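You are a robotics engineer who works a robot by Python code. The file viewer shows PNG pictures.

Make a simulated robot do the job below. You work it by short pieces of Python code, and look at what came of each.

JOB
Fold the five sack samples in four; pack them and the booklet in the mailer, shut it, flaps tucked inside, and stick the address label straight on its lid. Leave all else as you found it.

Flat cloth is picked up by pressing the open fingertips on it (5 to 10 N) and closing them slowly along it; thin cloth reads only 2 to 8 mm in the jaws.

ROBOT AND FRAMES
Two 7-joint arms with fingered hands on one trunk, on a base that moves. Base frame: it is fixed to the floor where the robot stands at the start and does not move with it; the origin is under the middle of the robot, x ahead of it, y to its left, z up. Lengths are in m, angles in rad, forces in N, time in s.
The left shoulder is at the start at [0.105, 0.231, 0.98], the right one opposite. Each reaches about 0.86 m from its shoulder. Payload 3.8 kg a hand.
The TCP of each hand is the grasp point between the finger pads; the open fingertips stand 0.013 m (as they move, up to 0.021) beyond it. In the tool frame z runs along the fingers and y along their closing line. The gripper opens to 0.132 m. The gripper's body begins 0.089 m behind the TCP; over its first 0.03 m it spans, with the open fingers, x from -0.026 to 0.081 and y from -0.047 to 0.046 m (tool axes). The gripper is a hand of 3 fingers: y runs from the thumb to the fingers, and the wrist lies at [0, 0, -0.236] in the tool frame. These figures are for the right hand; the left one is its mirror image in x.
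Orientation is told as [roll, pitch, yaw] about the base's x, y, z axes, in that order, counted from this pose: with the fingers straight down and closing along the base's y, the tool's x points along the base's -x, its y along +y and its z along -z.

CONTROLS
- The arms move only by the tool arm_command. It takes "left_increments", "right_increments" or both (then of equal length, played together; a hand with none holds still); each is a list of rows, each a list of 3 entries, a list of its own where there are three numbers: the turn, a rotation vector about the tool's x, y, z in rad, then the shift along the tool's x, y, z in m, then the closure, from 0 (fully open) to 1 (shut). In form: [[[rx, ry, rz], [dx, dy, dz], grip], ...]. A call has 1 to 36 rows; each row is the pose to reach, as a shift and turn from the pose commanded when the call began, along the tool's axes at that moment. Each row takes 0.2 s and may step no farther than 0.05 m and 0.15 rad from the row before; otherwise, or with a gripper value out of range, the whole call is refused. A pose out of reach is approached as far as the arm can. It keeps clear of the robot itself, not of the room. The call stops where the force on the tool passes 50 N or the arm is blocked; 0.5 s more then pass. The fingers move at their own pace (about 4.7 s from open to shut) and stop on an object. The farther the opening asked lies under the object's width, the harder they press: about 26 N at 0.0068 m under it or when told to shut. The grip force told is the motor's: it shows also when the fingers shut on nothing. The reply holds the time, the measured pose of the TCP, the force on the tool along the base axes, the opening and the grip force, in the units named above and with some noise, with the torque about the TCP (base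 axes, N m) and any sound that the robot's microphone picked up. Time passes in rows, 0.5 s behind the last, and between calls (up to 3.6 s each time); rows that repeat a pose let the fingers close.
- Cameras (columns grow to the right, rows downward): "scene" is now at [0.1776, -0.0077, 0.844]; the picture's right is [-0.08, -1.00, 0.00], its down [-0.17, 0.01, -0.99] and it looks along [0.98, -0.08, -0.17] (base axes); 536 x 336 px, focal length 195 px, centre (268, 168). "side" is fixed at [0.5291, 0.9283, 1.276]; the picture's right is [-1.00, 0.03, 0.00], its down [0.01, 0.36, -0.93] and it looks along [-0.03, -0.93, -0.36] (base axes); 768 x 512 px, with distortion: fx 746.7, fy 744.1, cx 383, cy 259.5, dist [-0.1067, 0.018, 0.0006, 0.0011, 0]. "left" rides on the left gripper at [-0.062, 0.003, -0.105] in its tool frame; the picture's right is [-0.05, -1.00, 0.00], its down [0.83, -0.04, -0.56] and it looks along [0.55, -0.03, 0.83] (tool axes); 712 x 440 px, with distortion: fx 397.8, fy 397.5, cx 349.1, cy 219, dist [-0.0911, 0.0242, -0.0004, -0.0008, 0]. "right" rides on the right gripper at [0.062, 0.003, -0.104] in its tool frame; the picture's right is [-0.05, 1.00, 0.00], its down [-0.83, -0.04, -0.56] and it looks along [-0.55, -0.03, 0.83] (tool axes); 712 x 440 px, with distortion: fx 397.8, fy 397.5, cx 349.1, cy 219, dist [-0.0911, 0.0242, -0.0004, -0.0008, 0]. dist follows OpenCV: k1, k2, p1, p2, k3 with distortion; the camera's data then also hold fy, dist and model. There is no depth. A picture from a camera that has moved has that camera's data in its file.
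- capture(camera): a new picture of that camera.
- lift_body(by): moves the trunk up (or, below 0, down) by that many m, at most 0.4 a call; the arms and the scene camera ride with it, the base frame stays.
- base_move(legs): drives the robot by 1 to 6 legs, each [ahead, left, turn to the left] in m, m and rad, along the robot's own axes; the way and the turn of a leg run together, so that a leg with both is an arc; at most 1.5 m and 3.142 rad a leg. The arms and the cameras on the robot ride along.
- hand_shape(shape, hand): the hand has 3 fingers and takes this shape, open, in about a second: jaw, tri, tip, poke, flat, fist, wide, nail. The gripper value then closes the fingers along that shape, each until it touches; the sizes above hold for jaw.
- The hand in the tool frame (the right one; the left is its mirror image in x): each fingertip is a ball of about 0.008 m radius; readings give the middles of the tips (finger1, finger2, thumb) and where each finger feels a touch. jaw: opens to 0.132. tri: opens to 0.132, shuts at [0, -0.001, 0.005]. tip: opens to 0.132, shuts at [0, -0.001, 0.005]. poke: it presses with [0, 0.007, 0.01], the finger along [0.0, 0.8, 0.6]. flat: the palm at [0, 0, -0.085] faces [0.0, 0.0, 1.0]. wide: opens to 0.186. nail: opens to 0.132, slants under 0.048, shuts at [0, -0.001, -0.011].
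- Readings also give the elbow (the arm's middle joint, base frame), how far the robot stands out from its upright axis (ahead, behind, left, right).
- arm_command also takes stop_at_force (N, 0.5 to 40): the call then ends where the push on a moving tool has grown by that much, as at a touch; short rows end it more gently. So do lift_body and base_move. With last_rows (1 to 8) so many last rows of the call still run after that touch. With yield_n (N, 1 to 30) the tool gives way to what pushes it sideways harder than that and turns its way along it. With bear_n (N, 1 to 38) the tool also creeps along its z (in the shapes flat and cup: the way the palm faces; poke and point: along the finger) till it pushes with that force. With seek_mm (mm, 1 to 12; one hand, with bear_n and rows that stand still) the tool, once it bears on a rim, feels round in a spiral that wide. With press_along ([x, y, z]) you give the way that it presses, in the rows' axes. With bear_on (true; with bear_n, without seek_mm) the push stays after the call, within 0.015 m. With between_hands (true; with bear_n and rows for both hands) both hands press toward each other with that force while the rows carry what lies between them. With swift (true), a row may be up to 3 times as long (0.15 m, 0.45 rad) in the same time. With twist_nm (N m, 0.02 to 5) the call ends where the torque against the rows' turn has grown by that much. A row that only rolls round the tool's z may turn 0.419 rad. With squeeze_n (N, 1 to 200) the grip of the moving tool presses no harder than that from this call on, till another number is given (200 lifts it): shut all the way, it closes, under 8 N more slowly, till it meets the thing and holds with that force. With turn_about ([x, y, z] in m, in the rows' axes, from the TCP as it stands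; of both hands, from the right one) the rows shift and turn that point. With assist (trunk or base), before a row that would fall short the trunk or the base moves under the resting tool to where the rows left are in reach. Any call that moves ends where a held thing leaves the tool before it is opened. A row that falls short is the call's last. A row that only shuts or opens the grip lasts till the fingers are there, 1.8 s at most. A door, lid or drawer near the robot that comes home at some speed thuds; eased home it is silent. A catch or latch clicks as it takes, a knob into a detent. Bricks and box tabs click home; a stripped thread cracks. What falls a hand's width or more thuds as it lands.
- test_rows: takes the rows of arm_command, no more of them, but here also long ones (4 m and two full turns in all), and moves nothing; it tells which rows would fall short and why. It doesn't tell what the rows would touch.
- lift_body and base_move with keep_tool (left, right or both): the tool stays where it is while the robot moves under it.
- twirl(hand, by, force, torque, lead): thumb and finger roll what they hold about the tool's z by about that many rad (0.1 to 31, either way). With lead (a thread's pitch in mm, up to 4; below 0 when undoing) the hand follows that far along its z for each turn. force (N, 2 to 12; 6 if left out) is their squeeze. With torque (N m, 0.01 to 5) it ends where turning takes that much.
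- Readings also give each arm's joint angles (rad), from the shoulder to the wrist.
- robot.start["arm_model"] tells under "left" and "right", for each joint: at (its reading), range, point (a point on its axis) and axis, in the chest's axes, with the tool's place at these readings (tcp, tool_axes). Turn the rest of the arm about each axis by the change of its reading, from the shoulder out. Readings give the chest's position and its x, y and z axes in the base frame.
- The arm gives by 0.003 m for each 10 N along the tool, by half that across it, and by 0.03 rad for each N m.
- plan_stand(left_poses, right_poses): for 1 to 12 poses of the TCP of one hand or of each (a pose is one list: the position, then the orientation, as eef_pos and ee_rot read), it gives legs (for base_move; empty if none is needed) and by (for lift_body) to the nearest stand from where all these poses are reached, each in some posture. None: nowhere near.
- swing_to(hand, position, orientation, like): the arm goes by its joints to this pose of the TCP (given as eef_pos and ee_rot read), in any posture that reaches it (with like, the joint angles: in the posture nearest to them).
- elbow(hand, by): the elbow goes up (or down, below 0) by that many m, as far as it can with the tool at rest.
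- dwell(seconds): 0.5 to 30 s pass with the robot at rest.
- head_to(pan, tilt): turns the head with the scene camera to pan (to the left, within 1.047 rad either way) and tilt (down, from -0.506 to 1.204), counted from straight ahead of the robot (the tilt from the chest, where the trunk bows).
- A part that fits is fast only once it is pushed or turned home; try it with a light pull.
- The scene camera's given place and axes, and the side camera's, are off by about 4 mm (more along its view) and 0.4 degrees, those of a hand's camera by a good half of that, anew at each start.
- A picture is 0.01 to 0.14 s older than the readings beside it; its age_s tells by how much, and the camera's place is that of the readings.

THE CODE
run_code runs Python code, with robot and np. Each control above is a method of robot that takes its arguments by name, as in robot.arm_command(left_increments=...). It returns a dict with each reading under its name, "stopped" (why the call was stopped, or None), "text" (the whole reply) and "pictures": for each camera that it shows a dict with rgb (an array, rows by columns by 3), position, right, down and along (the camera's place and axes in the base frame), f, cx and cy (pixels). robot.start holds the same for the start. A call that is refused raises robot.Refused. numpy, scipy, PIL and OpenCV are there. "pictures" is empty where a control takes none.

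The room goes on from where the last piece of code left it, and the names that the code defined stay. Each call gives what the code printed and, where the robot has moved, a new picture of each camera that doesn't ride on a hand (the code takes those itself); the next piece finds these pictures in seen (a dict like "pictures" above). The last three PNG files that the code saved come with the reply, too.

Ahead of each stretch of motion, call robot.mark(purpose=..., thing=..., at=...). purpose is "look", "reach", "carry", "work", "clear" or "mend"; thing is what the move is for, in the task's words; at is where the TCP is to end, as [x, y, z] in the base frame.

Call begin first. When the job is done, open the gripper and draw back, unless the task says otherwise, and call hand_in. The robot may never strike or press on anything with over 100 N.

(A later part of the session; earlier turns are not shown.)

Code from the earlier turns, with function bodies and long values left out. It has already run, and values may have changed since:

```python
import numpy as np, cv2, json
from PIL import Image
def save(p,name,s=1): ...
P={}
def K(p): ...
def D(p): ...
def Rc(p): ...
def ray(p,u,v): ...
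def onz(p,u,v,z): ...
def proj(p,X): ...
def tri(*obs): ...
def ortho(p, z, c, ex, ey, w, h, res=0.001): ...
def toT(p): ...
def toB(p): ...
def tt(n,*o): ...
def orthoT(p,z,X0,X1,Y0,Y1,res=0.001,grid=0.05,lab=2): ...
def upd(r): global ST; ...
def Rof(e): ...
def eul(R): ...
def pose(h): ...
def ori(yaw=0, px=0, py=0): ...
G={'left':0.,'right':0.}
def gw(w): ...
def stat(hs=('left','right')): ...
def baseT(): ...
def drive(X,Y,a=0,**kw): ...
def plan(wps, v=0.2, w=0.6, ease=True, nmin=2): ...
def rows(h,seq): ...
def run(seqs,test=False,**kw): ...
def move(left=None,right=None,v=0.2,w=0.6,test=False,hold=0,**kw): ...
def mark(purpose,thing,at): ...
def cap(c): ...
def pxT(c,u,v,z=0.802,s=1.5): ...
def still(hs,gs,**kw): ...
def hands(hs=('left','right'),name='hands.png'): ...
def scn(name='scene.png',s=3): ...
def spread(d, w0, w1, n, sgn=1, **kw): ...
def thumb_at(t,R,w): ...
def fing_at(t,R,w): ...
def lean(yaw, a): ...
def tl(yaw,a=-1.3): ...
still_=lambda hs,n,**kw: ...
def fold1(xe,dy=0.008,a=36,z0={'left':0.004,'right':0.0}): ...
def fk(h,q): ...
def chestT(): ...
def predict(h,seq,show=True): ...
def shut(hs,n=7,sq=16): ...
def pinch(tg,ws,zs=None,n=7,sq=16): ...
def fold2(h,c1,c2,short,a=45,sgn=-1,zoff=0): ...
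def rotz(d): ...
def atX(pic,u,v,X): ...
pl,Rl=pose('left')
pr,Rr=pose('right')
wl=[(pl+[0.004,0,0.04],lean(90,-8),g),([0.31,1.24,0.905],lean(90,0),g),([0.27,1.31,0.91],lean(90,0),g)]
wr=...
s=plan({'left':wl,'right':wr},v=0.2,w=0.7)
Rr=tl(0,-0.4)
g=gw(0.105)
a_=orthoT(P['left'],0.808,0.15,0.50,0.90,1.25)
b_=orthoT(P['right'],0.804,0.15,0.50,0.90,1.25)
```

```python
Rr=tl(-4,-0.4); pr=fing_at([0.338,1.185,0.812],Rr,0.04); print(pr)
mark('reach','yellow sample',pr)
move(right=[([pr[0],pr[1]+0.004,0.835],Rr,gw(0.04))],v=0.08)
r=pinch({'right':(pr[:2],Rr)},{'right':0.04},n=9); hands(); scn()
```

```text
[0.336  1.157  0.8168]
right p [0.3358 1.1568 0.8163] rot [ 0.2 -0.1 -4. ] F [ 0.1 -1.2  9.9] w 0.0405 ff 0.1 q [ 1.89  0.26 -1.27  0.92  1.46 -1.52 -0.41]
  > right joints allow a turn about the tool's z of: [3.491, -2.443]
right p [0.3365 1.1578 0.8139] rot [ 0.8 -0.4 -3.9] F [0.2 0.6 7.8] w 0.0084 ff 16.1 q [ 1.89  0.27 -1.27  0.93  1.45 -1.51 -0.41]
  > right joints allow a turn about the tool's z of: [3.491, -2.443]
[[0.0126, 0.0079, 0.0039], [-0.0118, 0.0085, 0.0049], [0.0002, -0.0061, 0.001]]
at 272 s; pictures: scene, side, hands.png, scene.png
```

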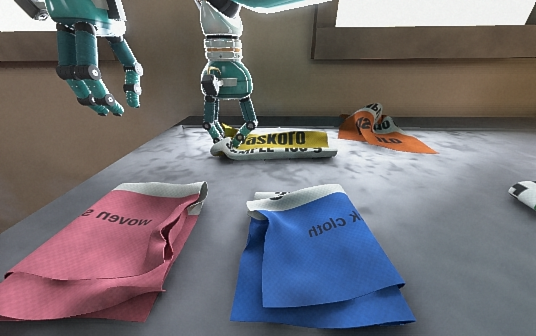

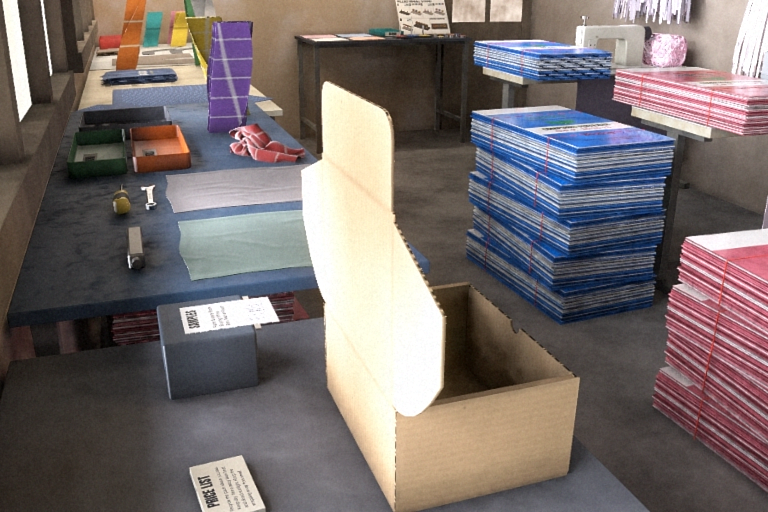

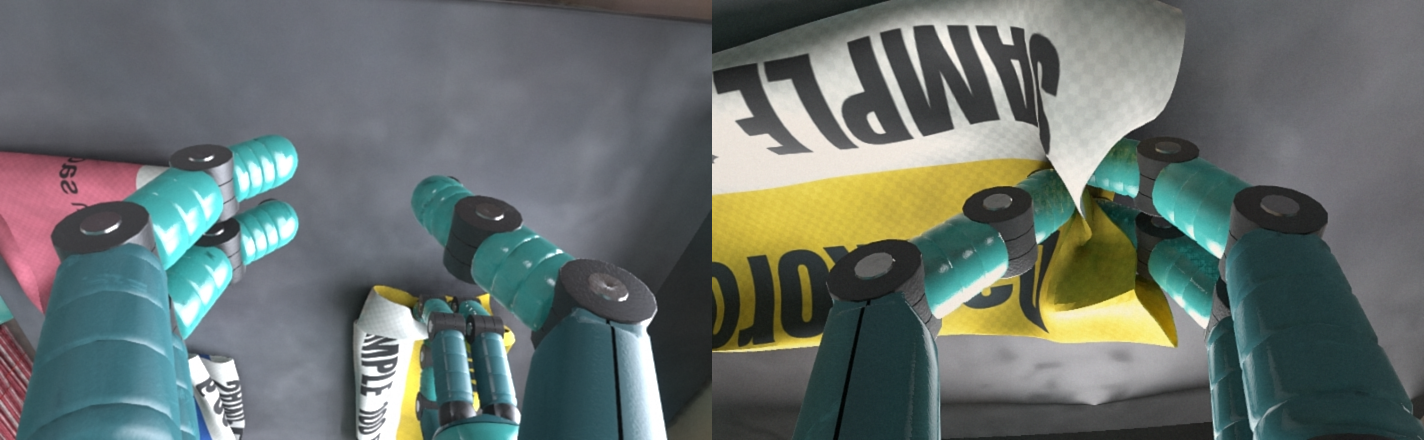

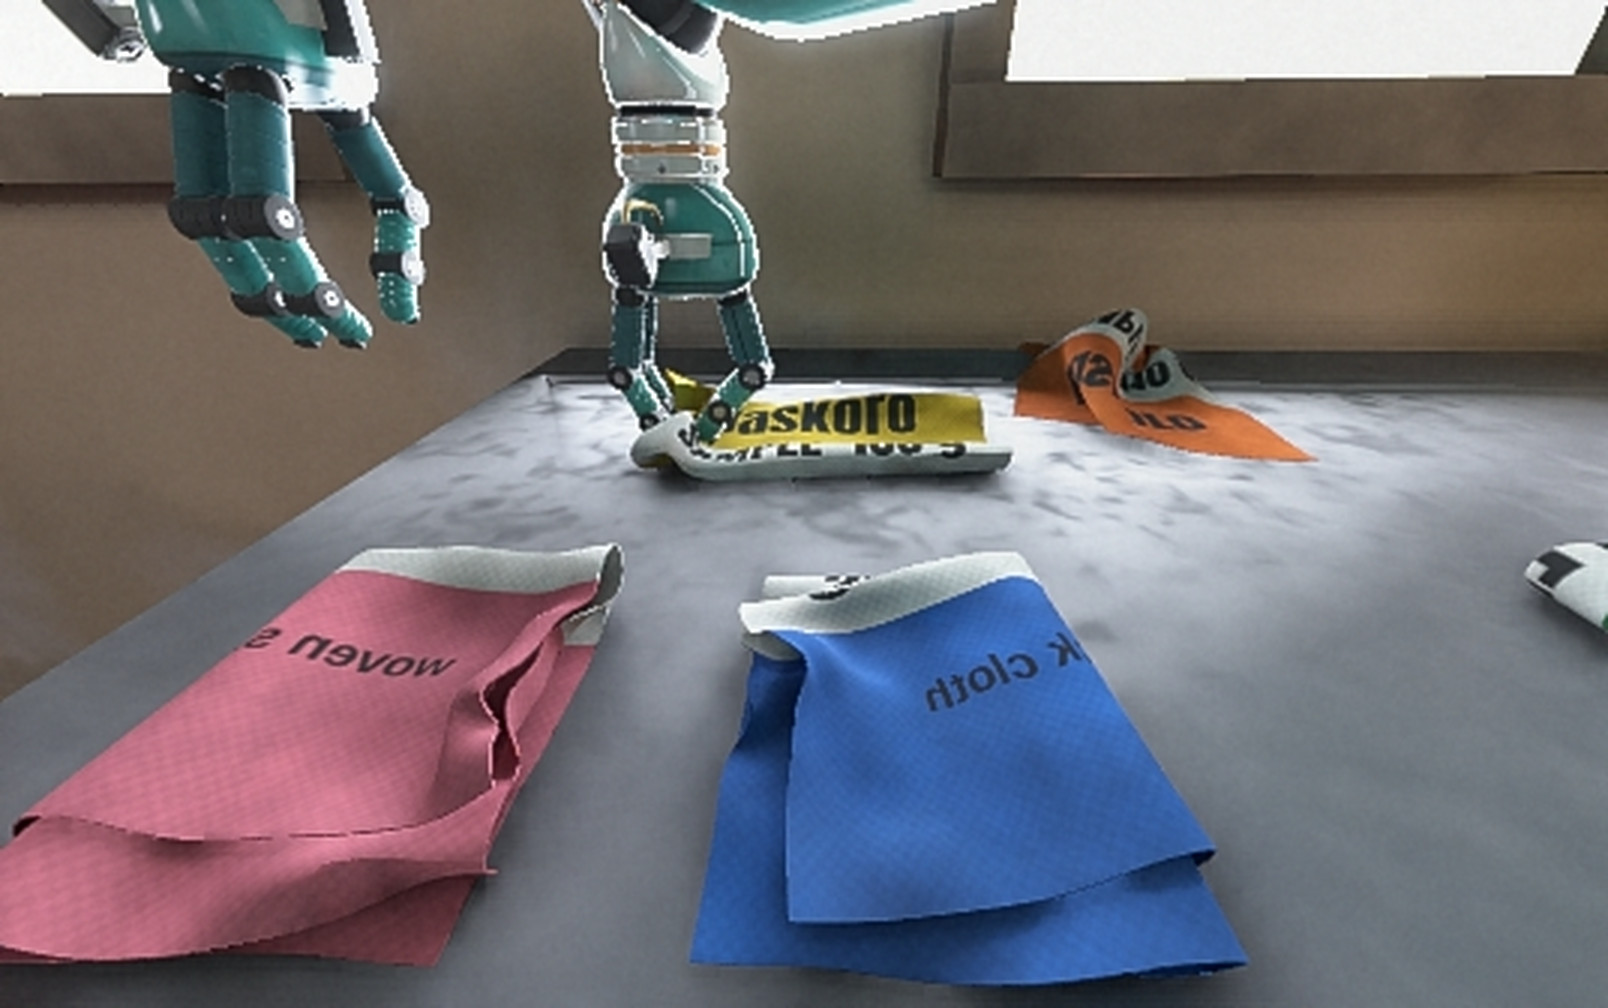

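```python
c1=pxT('scene',1010,470,0.806,3); print(c1, pxT('scene',987,441,0.81,3), atX(P['scene'],981/3,397/3,0.385), pxT('scene',700,480,0.805,3))
print(pxT('right',0,350,0.82,1),pxT('right',1000-712,337,0.82,1),pxT('right',0,68,0.812,1),pxT('right',1030-712,8,0.812,1))
c1=np.array([0.283,0.966,0.806]); c2=np.array([0.395,0.958,0.806])
wp=fold2('right',c1,c2,0.038,zoff=-0.001)
mark('work','yellow sample',wp[-1][0])
move(right=wp[:2],v=0.1); stat(['right']); hands(); scn()
```

```text
[0.2911 0.9505 0.806 ] [0.3275 0.9565 0.81  ] [0.385  0.9491 0.8214] [0.272  1.1374 0.805 ]
[0.3868 1.0073 0.82  ] [0.3909 1.1284 0.82  ] [0.2851 1.0702 0.812 ] [0.2835 1.157  0.812 ]
end [0.3417 0.9999] yaw -3.890497699499356 -4.085616779974878
right p [0.338  1.1005 0.8838] rot [17.6  0.2 -4. ] F [0.4 0.5 0. ] w 0.0051 ff 15.6 q [ 1.77  0.65 -1.07  1.38  1.54 -1.42 -0.38]
  > right joints allow a turn about the tool's z of: [3.316, -2.618]
at 274 s; pictures: scene, side, hands.png, scene.png
```

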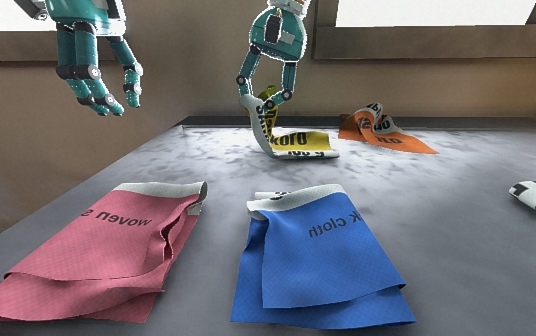

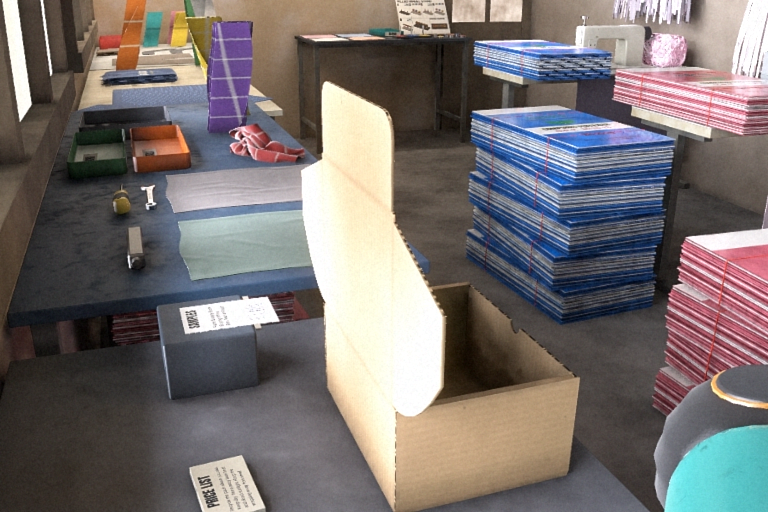

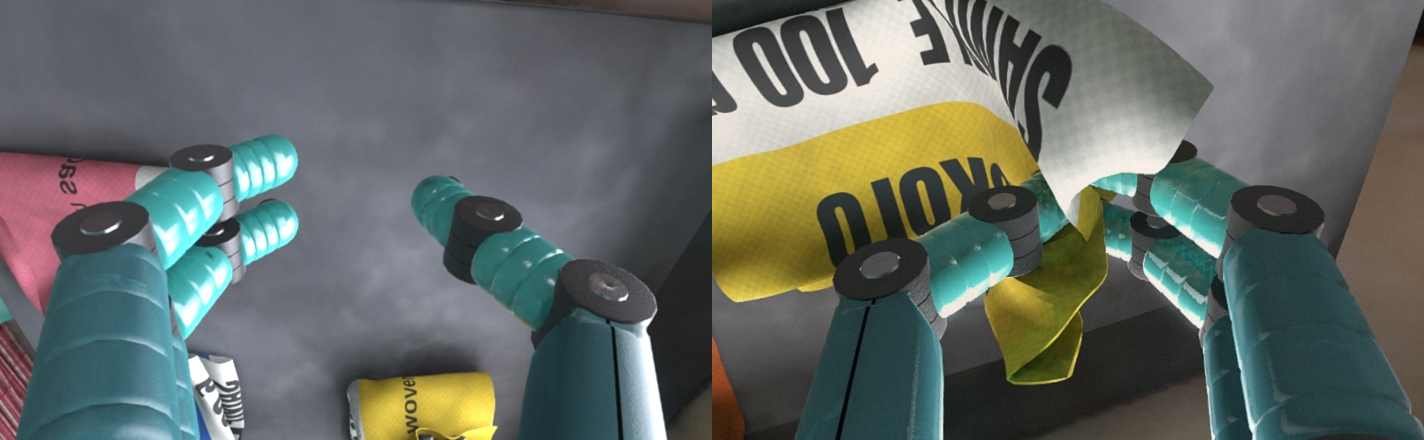

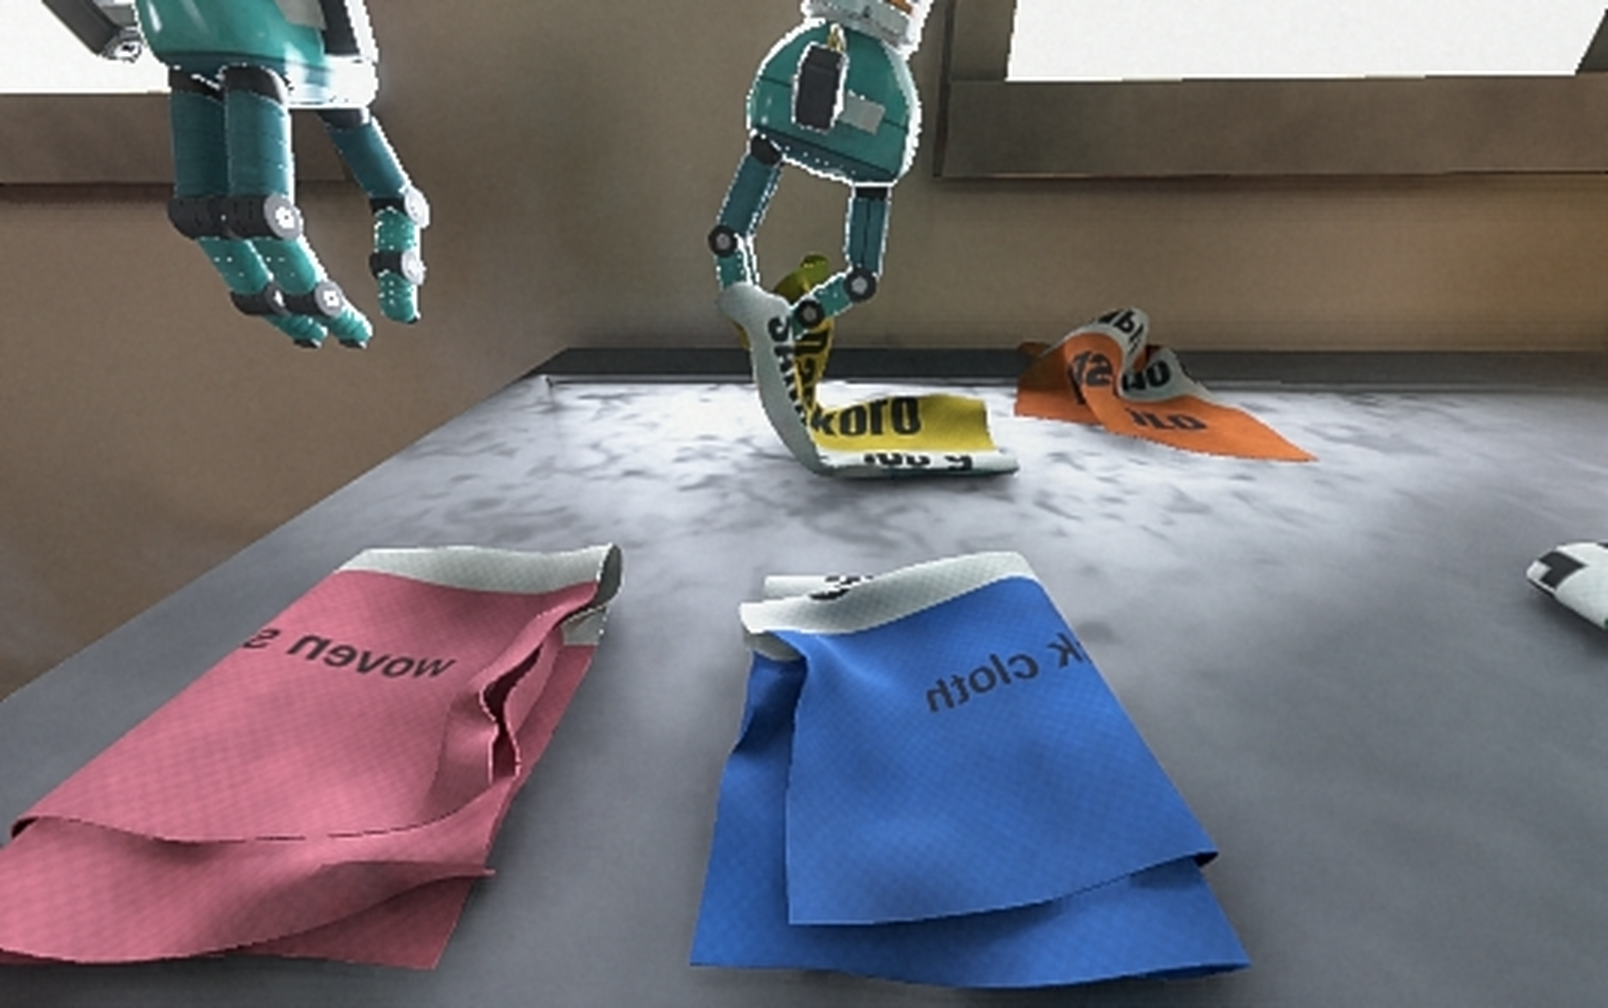

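```python
print(pxT('scene',1018,468,0.807,3), pxT('right',735-712,303,0.812,1))
wp2=[([0.341,1.036,0.884],lean(-4,-34),1),([0.342,0.990,0.850],lean(-4,-45),1)]
mark('work','yellow sample',wp2[-1][0])
move(right=wp2,v=0.09); stat(['right']); hands(); scn()
b_=orthoT(P['right'],0.806,0.22,0.47,0.88,1.13,res=0.0004); Image.fromarray(b_).save('o.png')
```

```text
[0.2921 0.9458 0.807 ] [0.3917 0.9502 0.812 ]
right p [0.3429 0.9901 0.8492] rot [45.1  0.  -4.2] F [0.9 1.9 0. ] w 0.0039 ff 16.4 q [ 1.3   1.   -0.78  1.58  1.81 -1.07 -0.82]
  > right joints allow a turn about the tool's z of: [4.363, -2.094]
at 276 s; pictures: scene, side, hands.png, scene.png, o.png
```

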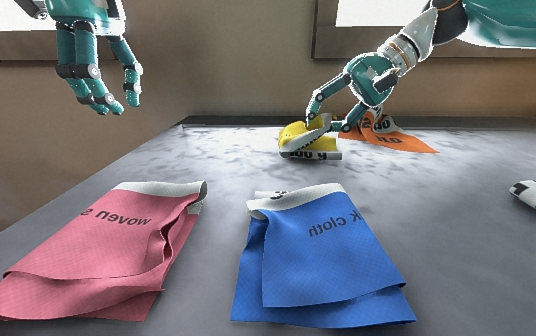

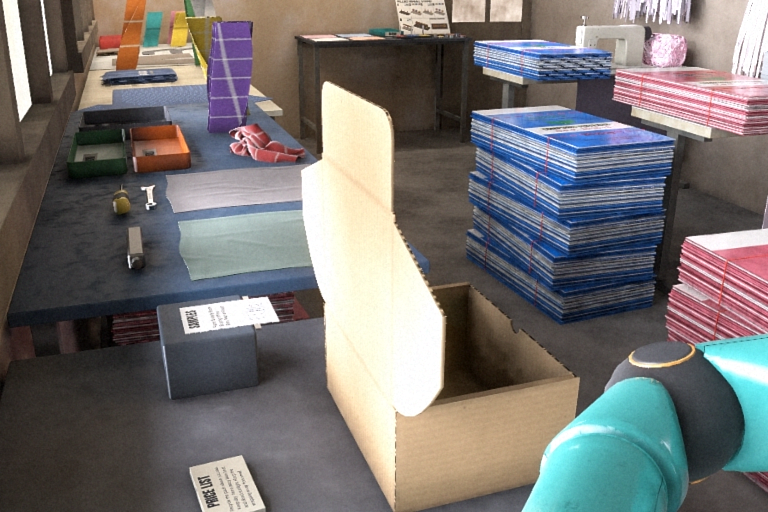

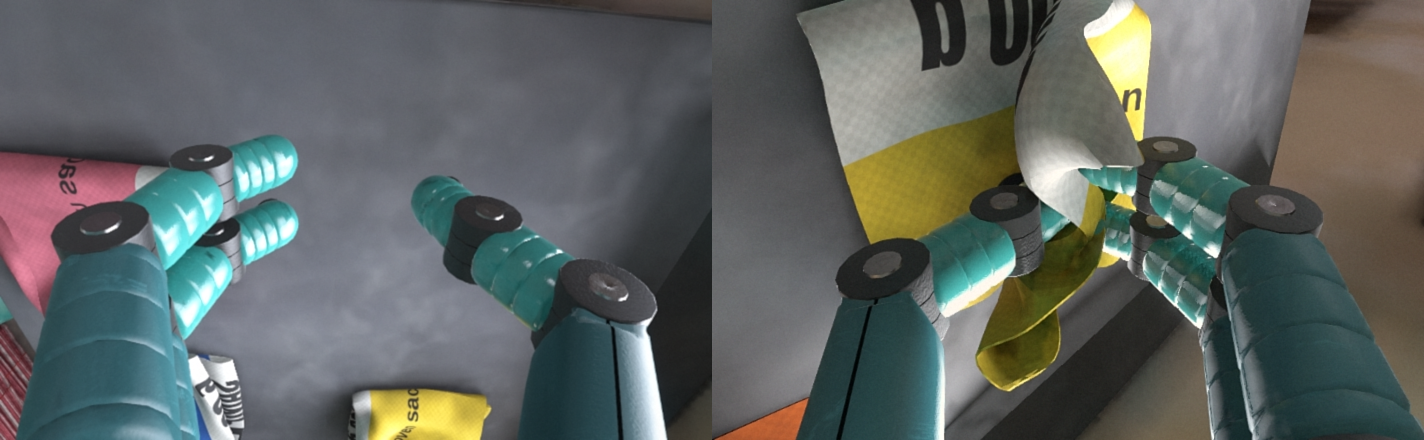

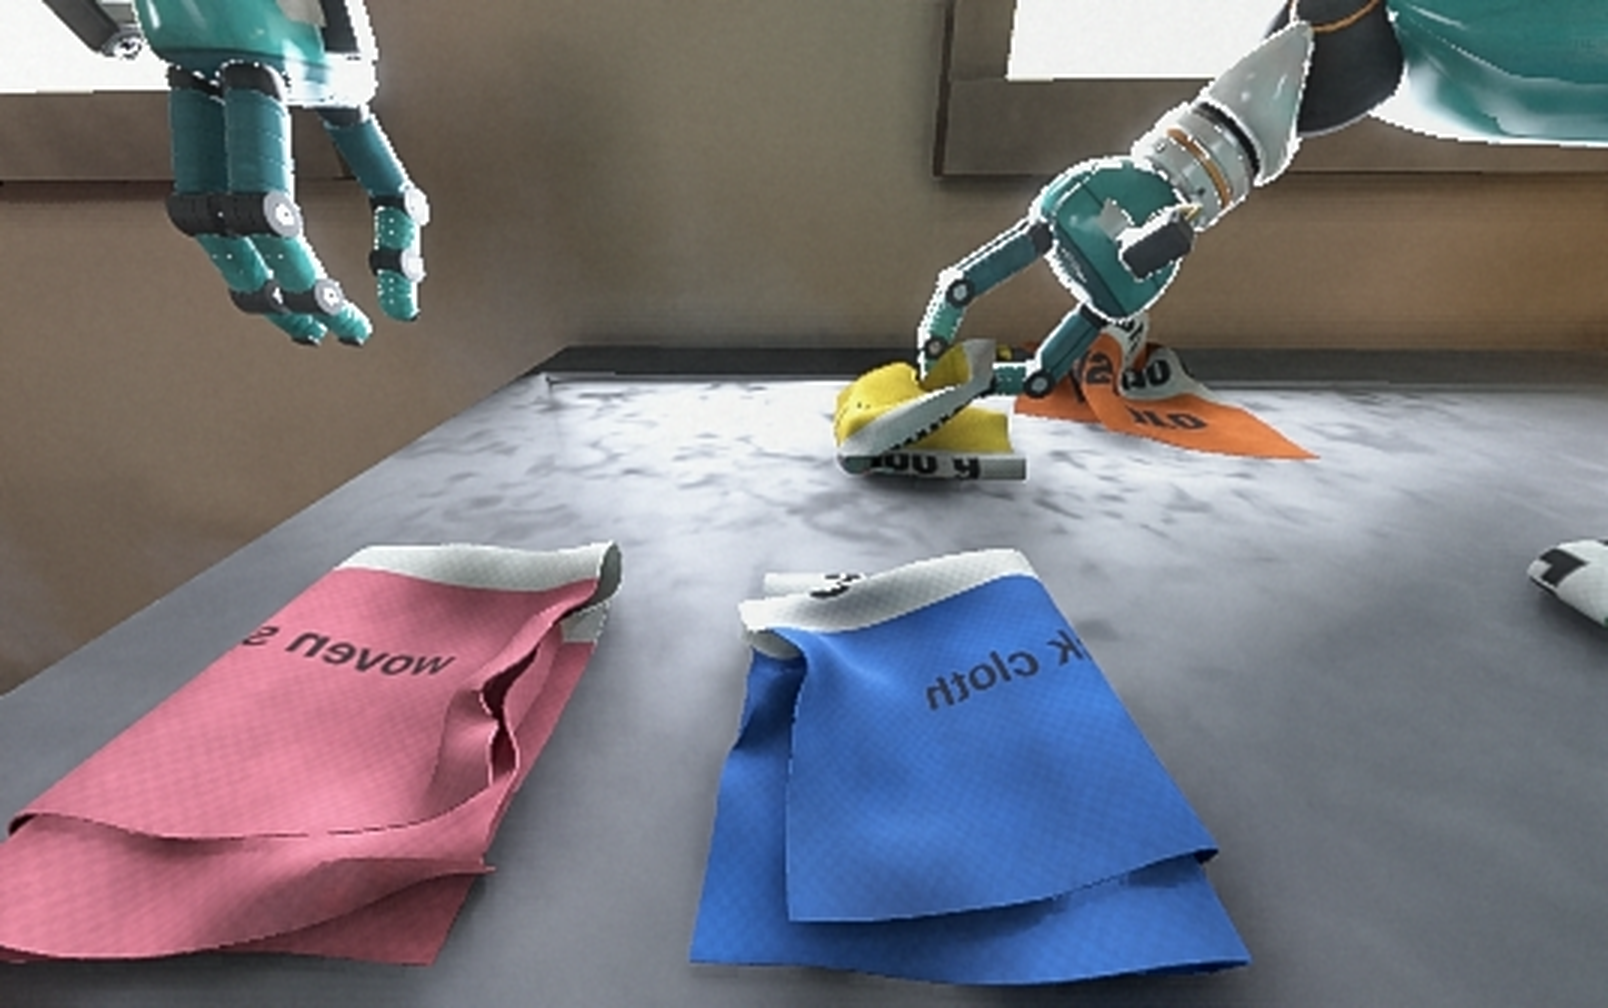

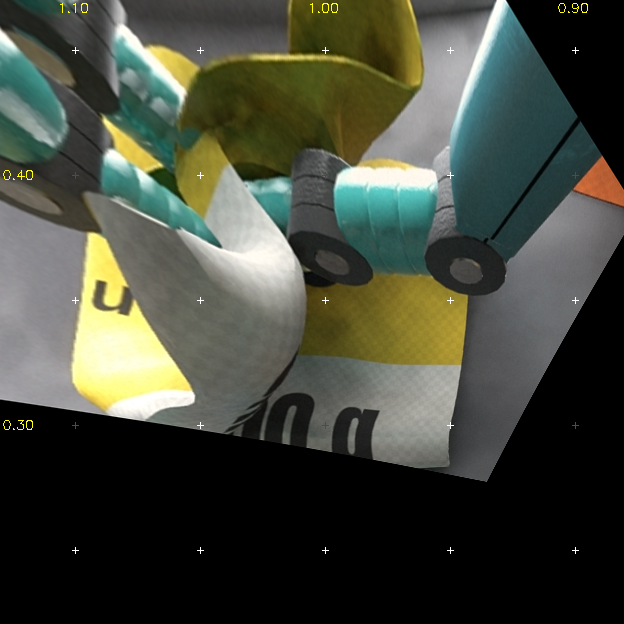

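```python
p,R=pose('right'); g=gw(0.035)
mark('clear','yellow sample',[0.342,0.94,0.875])
run({'right':[(p+[0,-0.001,-0.005],R,1),(p+[0,-0.002,-0.008],R,1),(p+[0,-0.002,-0.008],R,g)]})
move(right=[(p+[0,-0.03,-0.008],R,g),(p+[0,-0.055,0.0],lean(-4,-38),g),(p+[0,-0.05,0.035],lean(-4,-20),g)],v=0.07); stat(['right']); hands(); scn()
b_=orthoT(P['right'],0.806,0.22,0.47,0.88,1.13,res=0.0004); Image.fromarray(b_).save('o.png')
```

```text
right p [0.344  0.9396 0.8845] rot [20.1  0.1 -3.9] F [0.3 0.9 0.3] w 0.0342 ff 0.0 q [ 1.57  1.03 -0.93  1.57  1.65 -1.43 -0.61]
  > right joints allow a turn about the tool's z of: [3.665, -2.269]
at 279 s; pictures: scene, side, hands.png, scene.png, o.png
```

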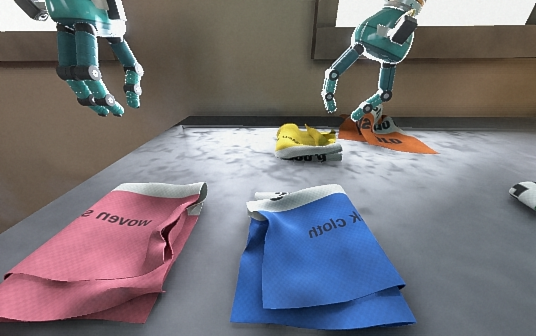

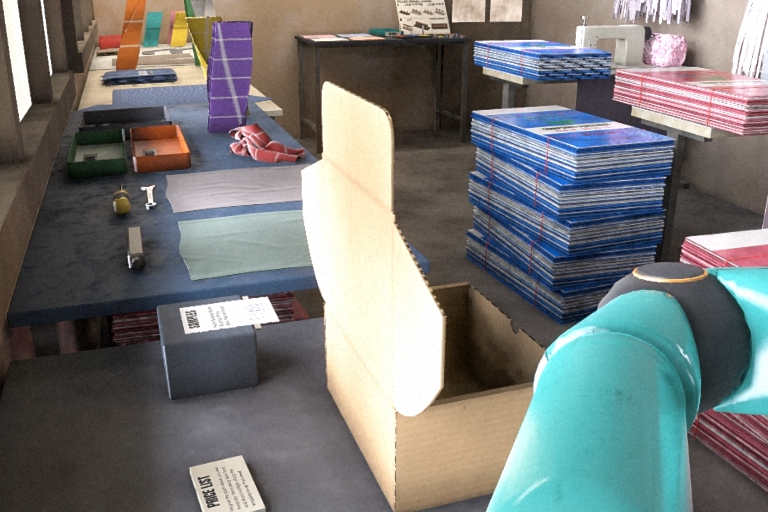

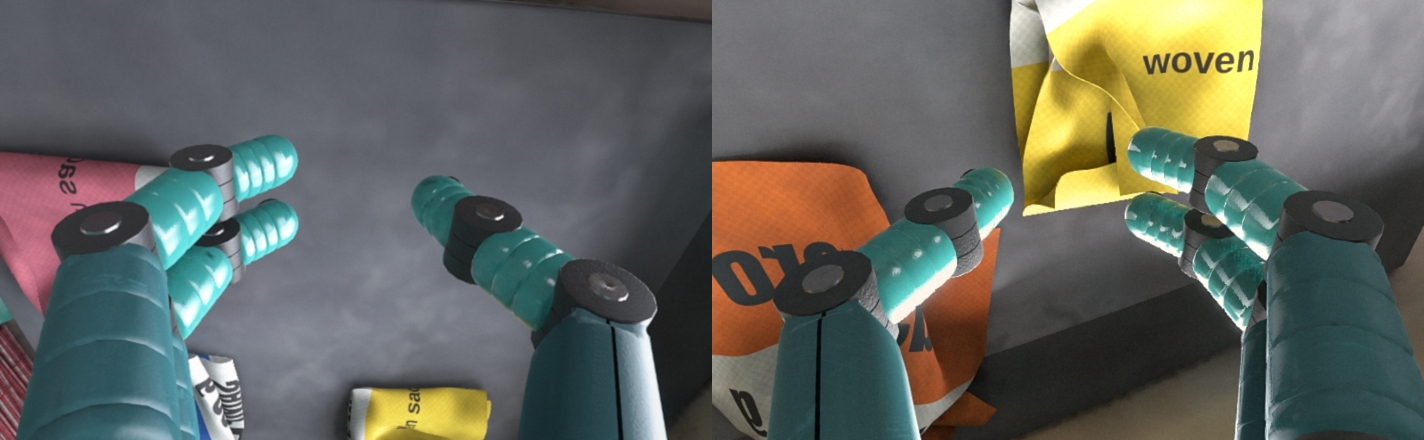

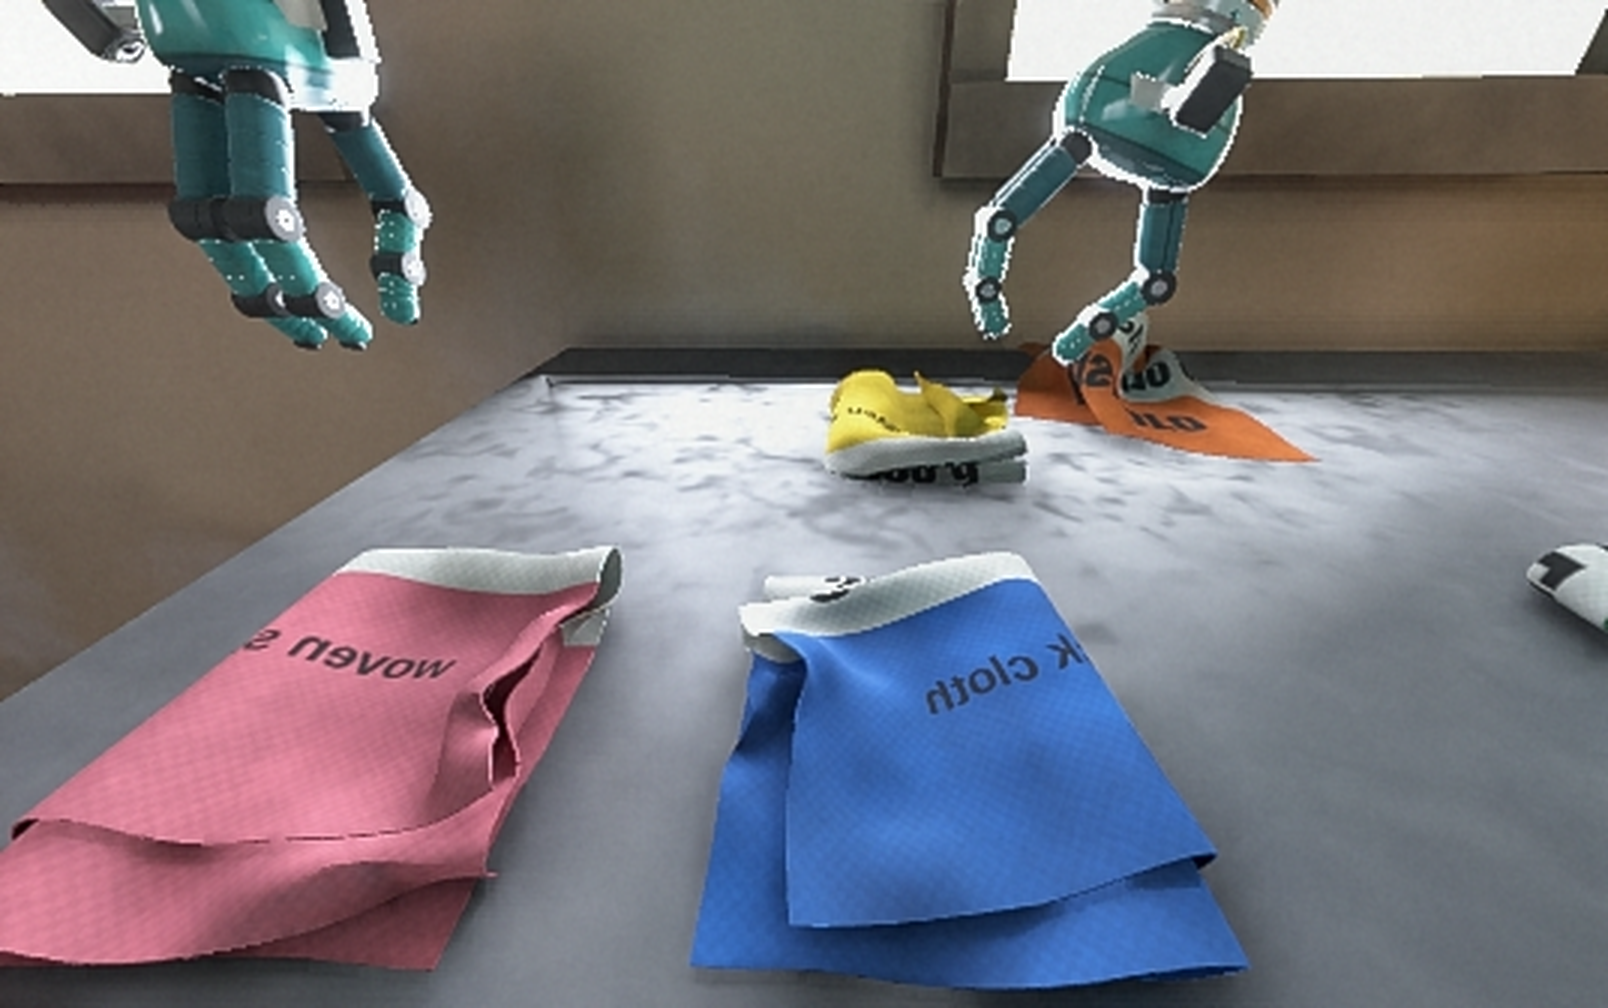

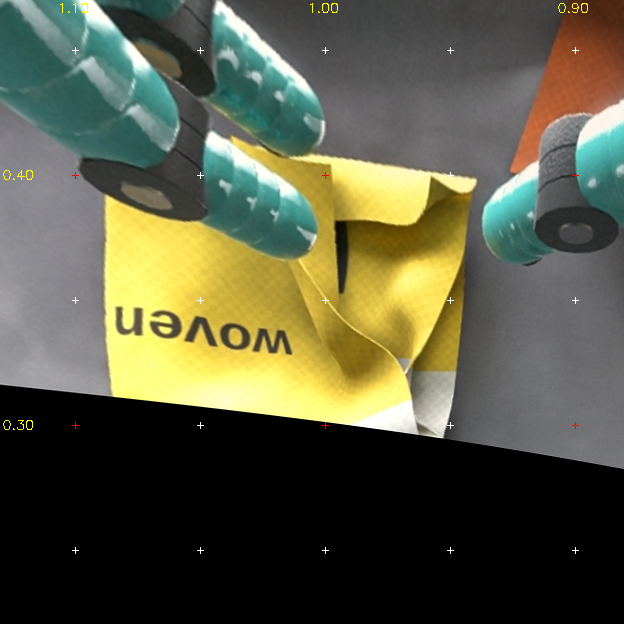

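```python
Image.fromarray(P['right']['rgb'][0:260,270:580]).resize((1240,1040),Image.LANCZOS).save('o.png')
Image.fromarray(P['scene']['rgb'][112:170,265:355]).resize((1350,870),Image.LANCZOS).save('s.png')
for X in (0.35,0.37,0.39):
    q=atX(P['scene'],918/3,372/3,X); print(q,proj(P['right'],toB(q+[0,0.005,0])))
```

```text
[0.35   1.0027 0.8498] [[471.1151 128.6647]]
[0.37   0.9995 0.8442] [[456.0288 166.6613]]
[0.39   0.9964 0.8386] [[442.9937 199.1587]]
at 279 s; pictures: o.png, s.png
```

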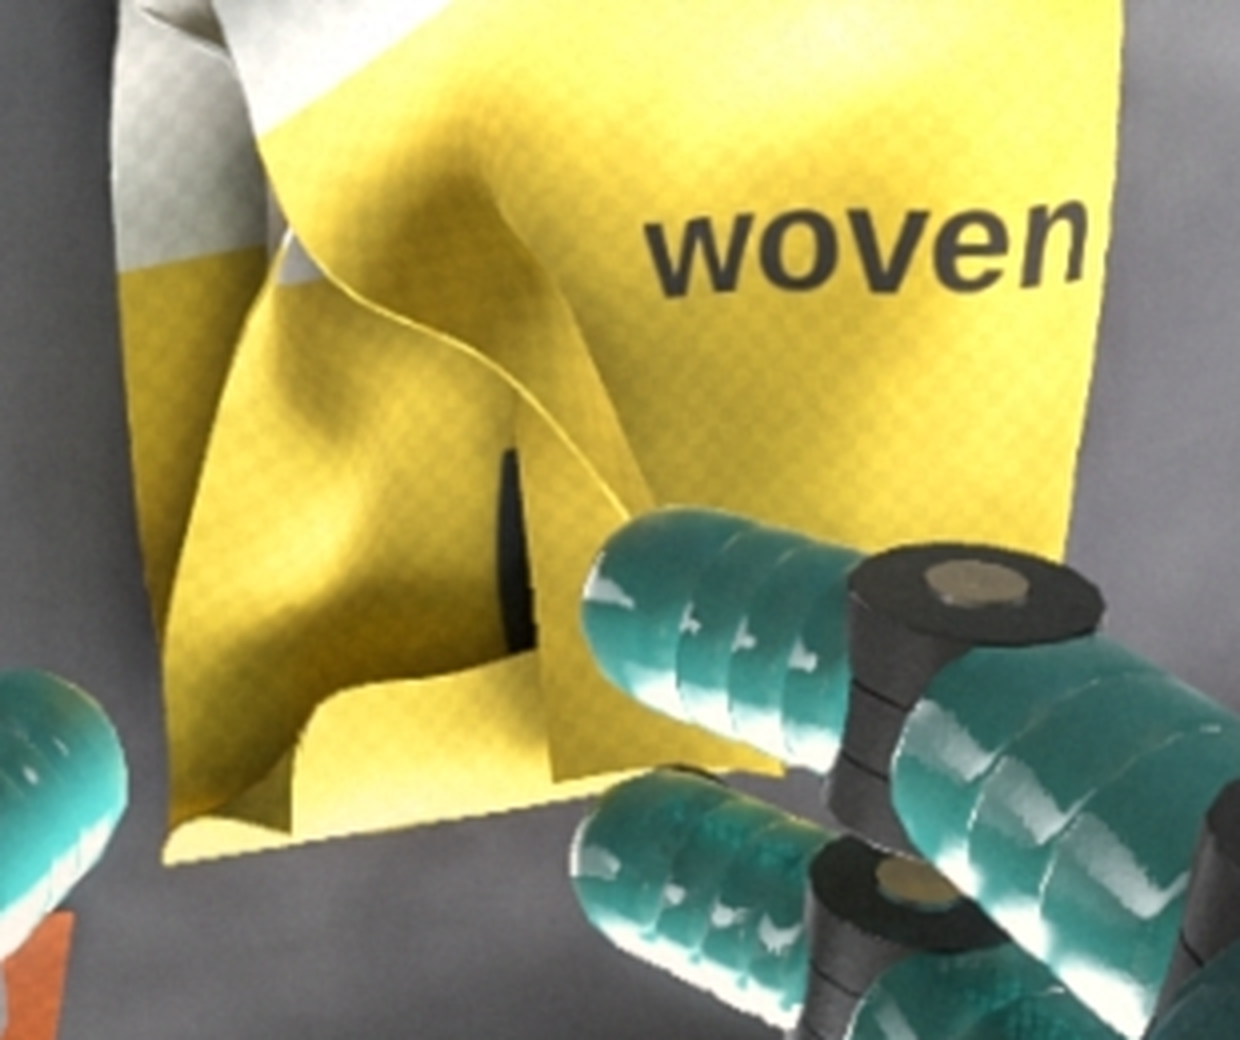

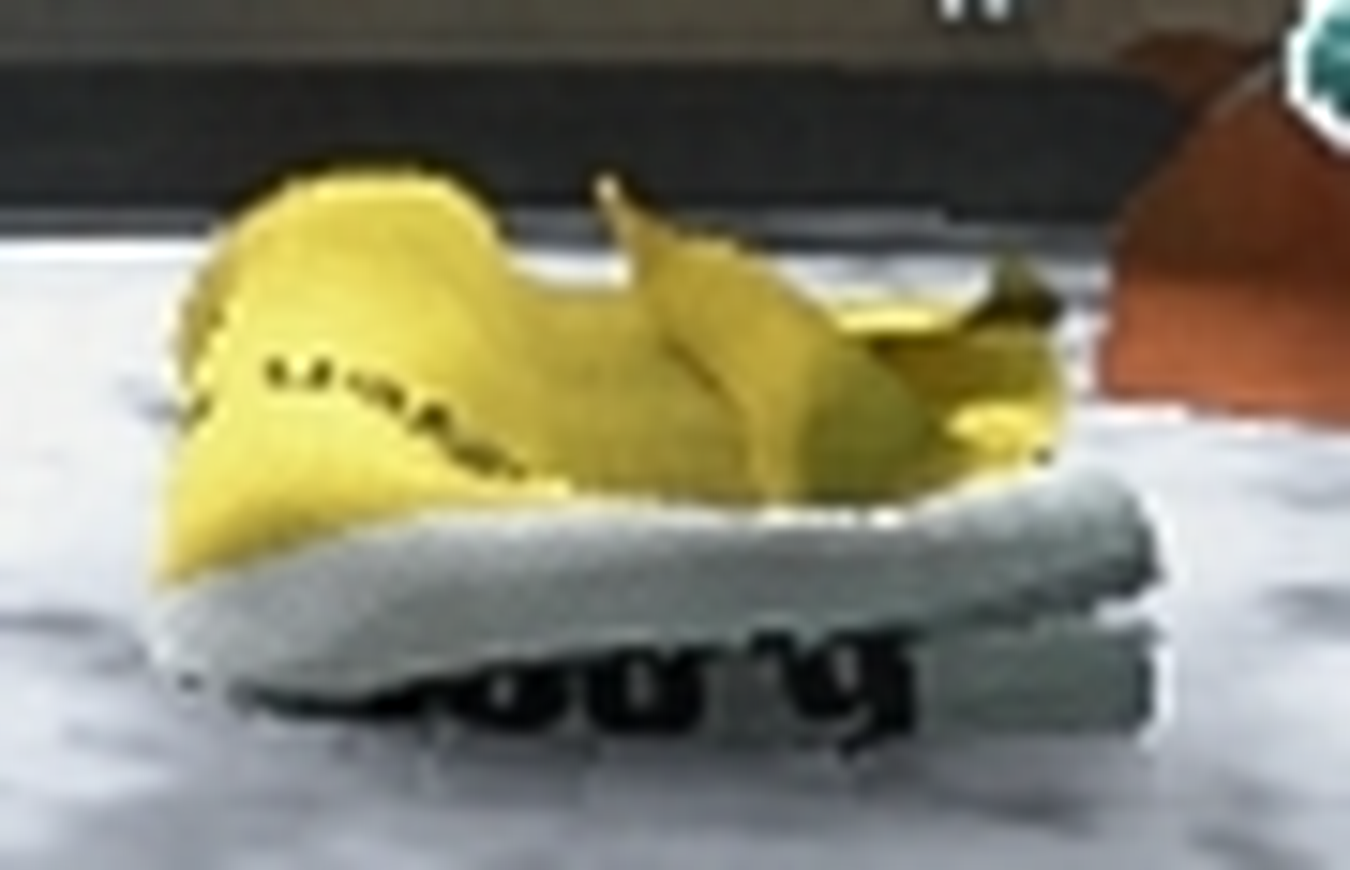

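```python
Rr=tl(0,-0.4); g=gw(0.07)
mark('work','yellow sample',[0.365,1.012,0.82])
move(right=[([0.355,1.03,0.888],lean(-2,-8),g),([0.358,1.068,0.868],Rr,g),([0.358,1.058,0.846],Rr,g),([0.362,1.03,0.838],Rr,g),([0.364,1.012,0.826],Rr,g)],v=[0.12,0.09,0.06,0.05,0.04])
still_(['right'],5,bear_n=7); stat(['right']); hands(['right'],name='h1.png'); scn()
```

```text
right p [0.3637 1.0125 0.818 ] rot [ 0.3 -0.4  0.3] F [ 0.  -0.2  7.2] w 0.0696 ff 0.0 q [ 1.74  0.64 -1.18  1.25  1.42 -1.56 -0.57]
  > right joints allow a turn about the tool's z of: [3.84, -2.443]
at 284 s; pictures: scene, side, h1.png, scene.png
```

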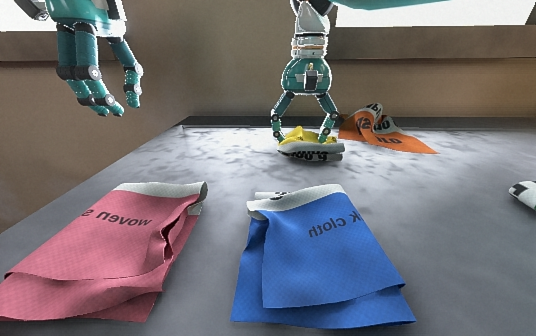

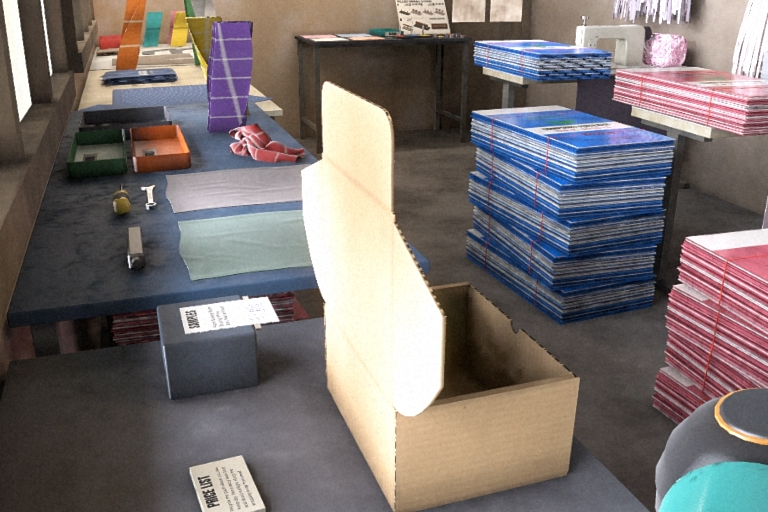

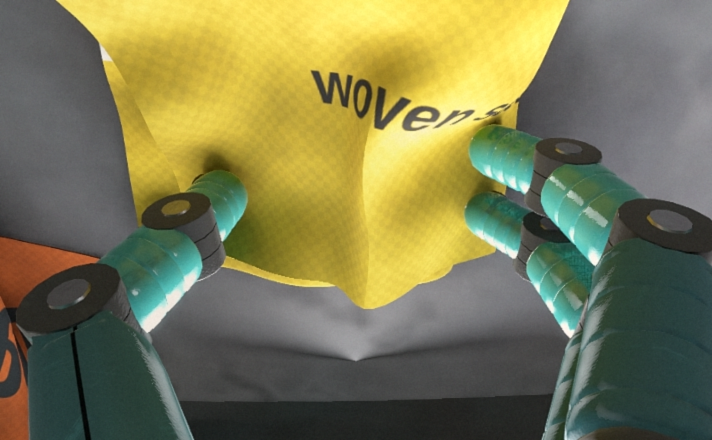

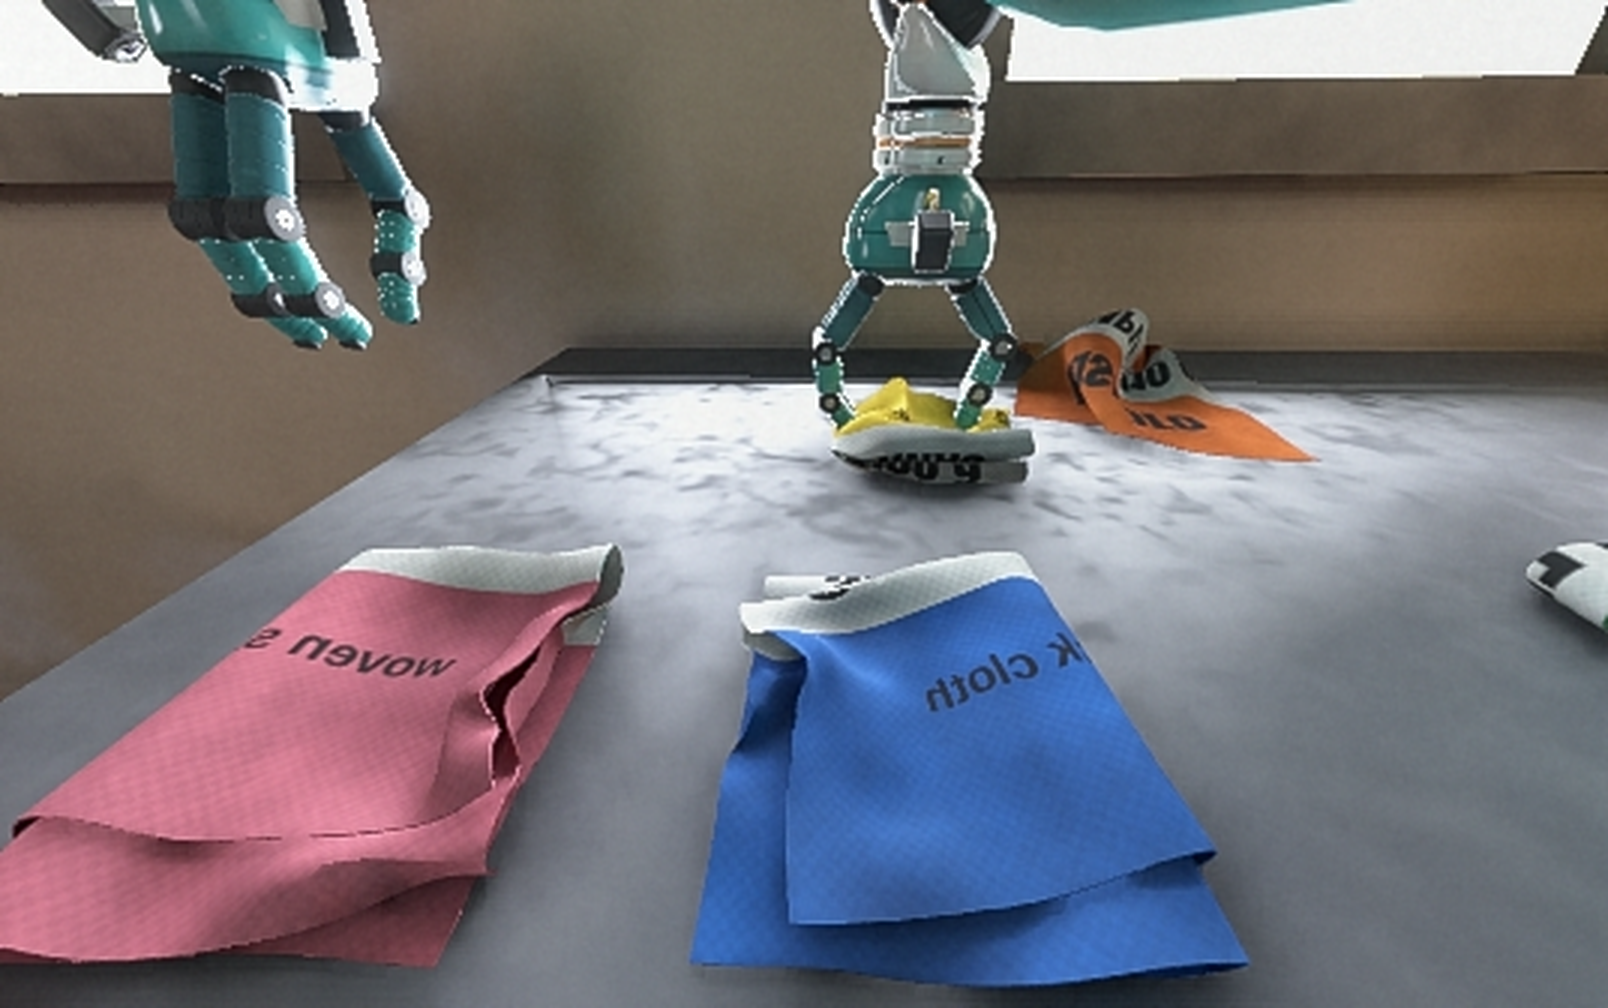

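```python
p,R=pose('right'); g=G['right']; z=p[2]
wr=[([0.30,1.0,z],R,g),([0.278,0.94,z],R,g),([0.268,0.875,z],R,g),([0.21,0.868,z],R,g),([0.14,0.868,z],R,g)]
s=plan({'right':wr},v=0.1); _=predict('right',s['right']); print(len(s['right']))
mark('carry','yellow sample',wr[-1][0])
run(s,bear_n=4.5); stat(['right']); hands(); scn()
```

```text
[ 1.73  0.67 -1.18  1.32  1.42 -1.56 -0.53] elb [0.176 0.768 1.059] wr [0.35  1.011 1.054] 0.0
[ 1.68  0.78 -1.17  1.61  1.42 -1.57 -0.36] elb [0.166 0.73  1.056] wr [0.298 0.998 1.054] 0.0
[ 1.62  0.94 -1.15  1.78  1.43 -1.56 -0.37] elb [0.145 0.676 1.06 ] wr [0.278 0.944 1.054] 0.0
[ 1.55  1.12 -1.12  1.87  1.46 -1.52 -0.45] elb [0.115 0.626 1.07 ] wr [0.269 0.881 1.054] 0.0
[ 1.5   1.22 -1.11  2.05  1.46 -1.5  -0.37] elb [0.093 0.6   1.075] wr [0.226 0.867 1.054] 0.0
[ 1.46  1.29 -1.1   2.27  1.44 -1.49 -0.22] elb [0.076 0.583 1.08 ] wr [0.167 0.867 1.054] 0.0
[ 1.44  1.32 -1.1   2.38  1.42 -1.49 -0.14] elb [0.07  0.577 1.081] wr [0.138 0.867 1.054] 0.0001
18
right p [0.1404 0.8693 0.8177] rot [ 0.  -0.8  0.3] F [ 1.9 -0.3  5.4] w 0.0528 ff 1.1 q [ 1.4   1.3  -1.06  2.38  1.41 -1.52 -0.13]
  > right joints allow a turn about the tool's z of: [3.142, -2.793]
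at 288 s; pictures: scene, side, hands.png, scene.png
```

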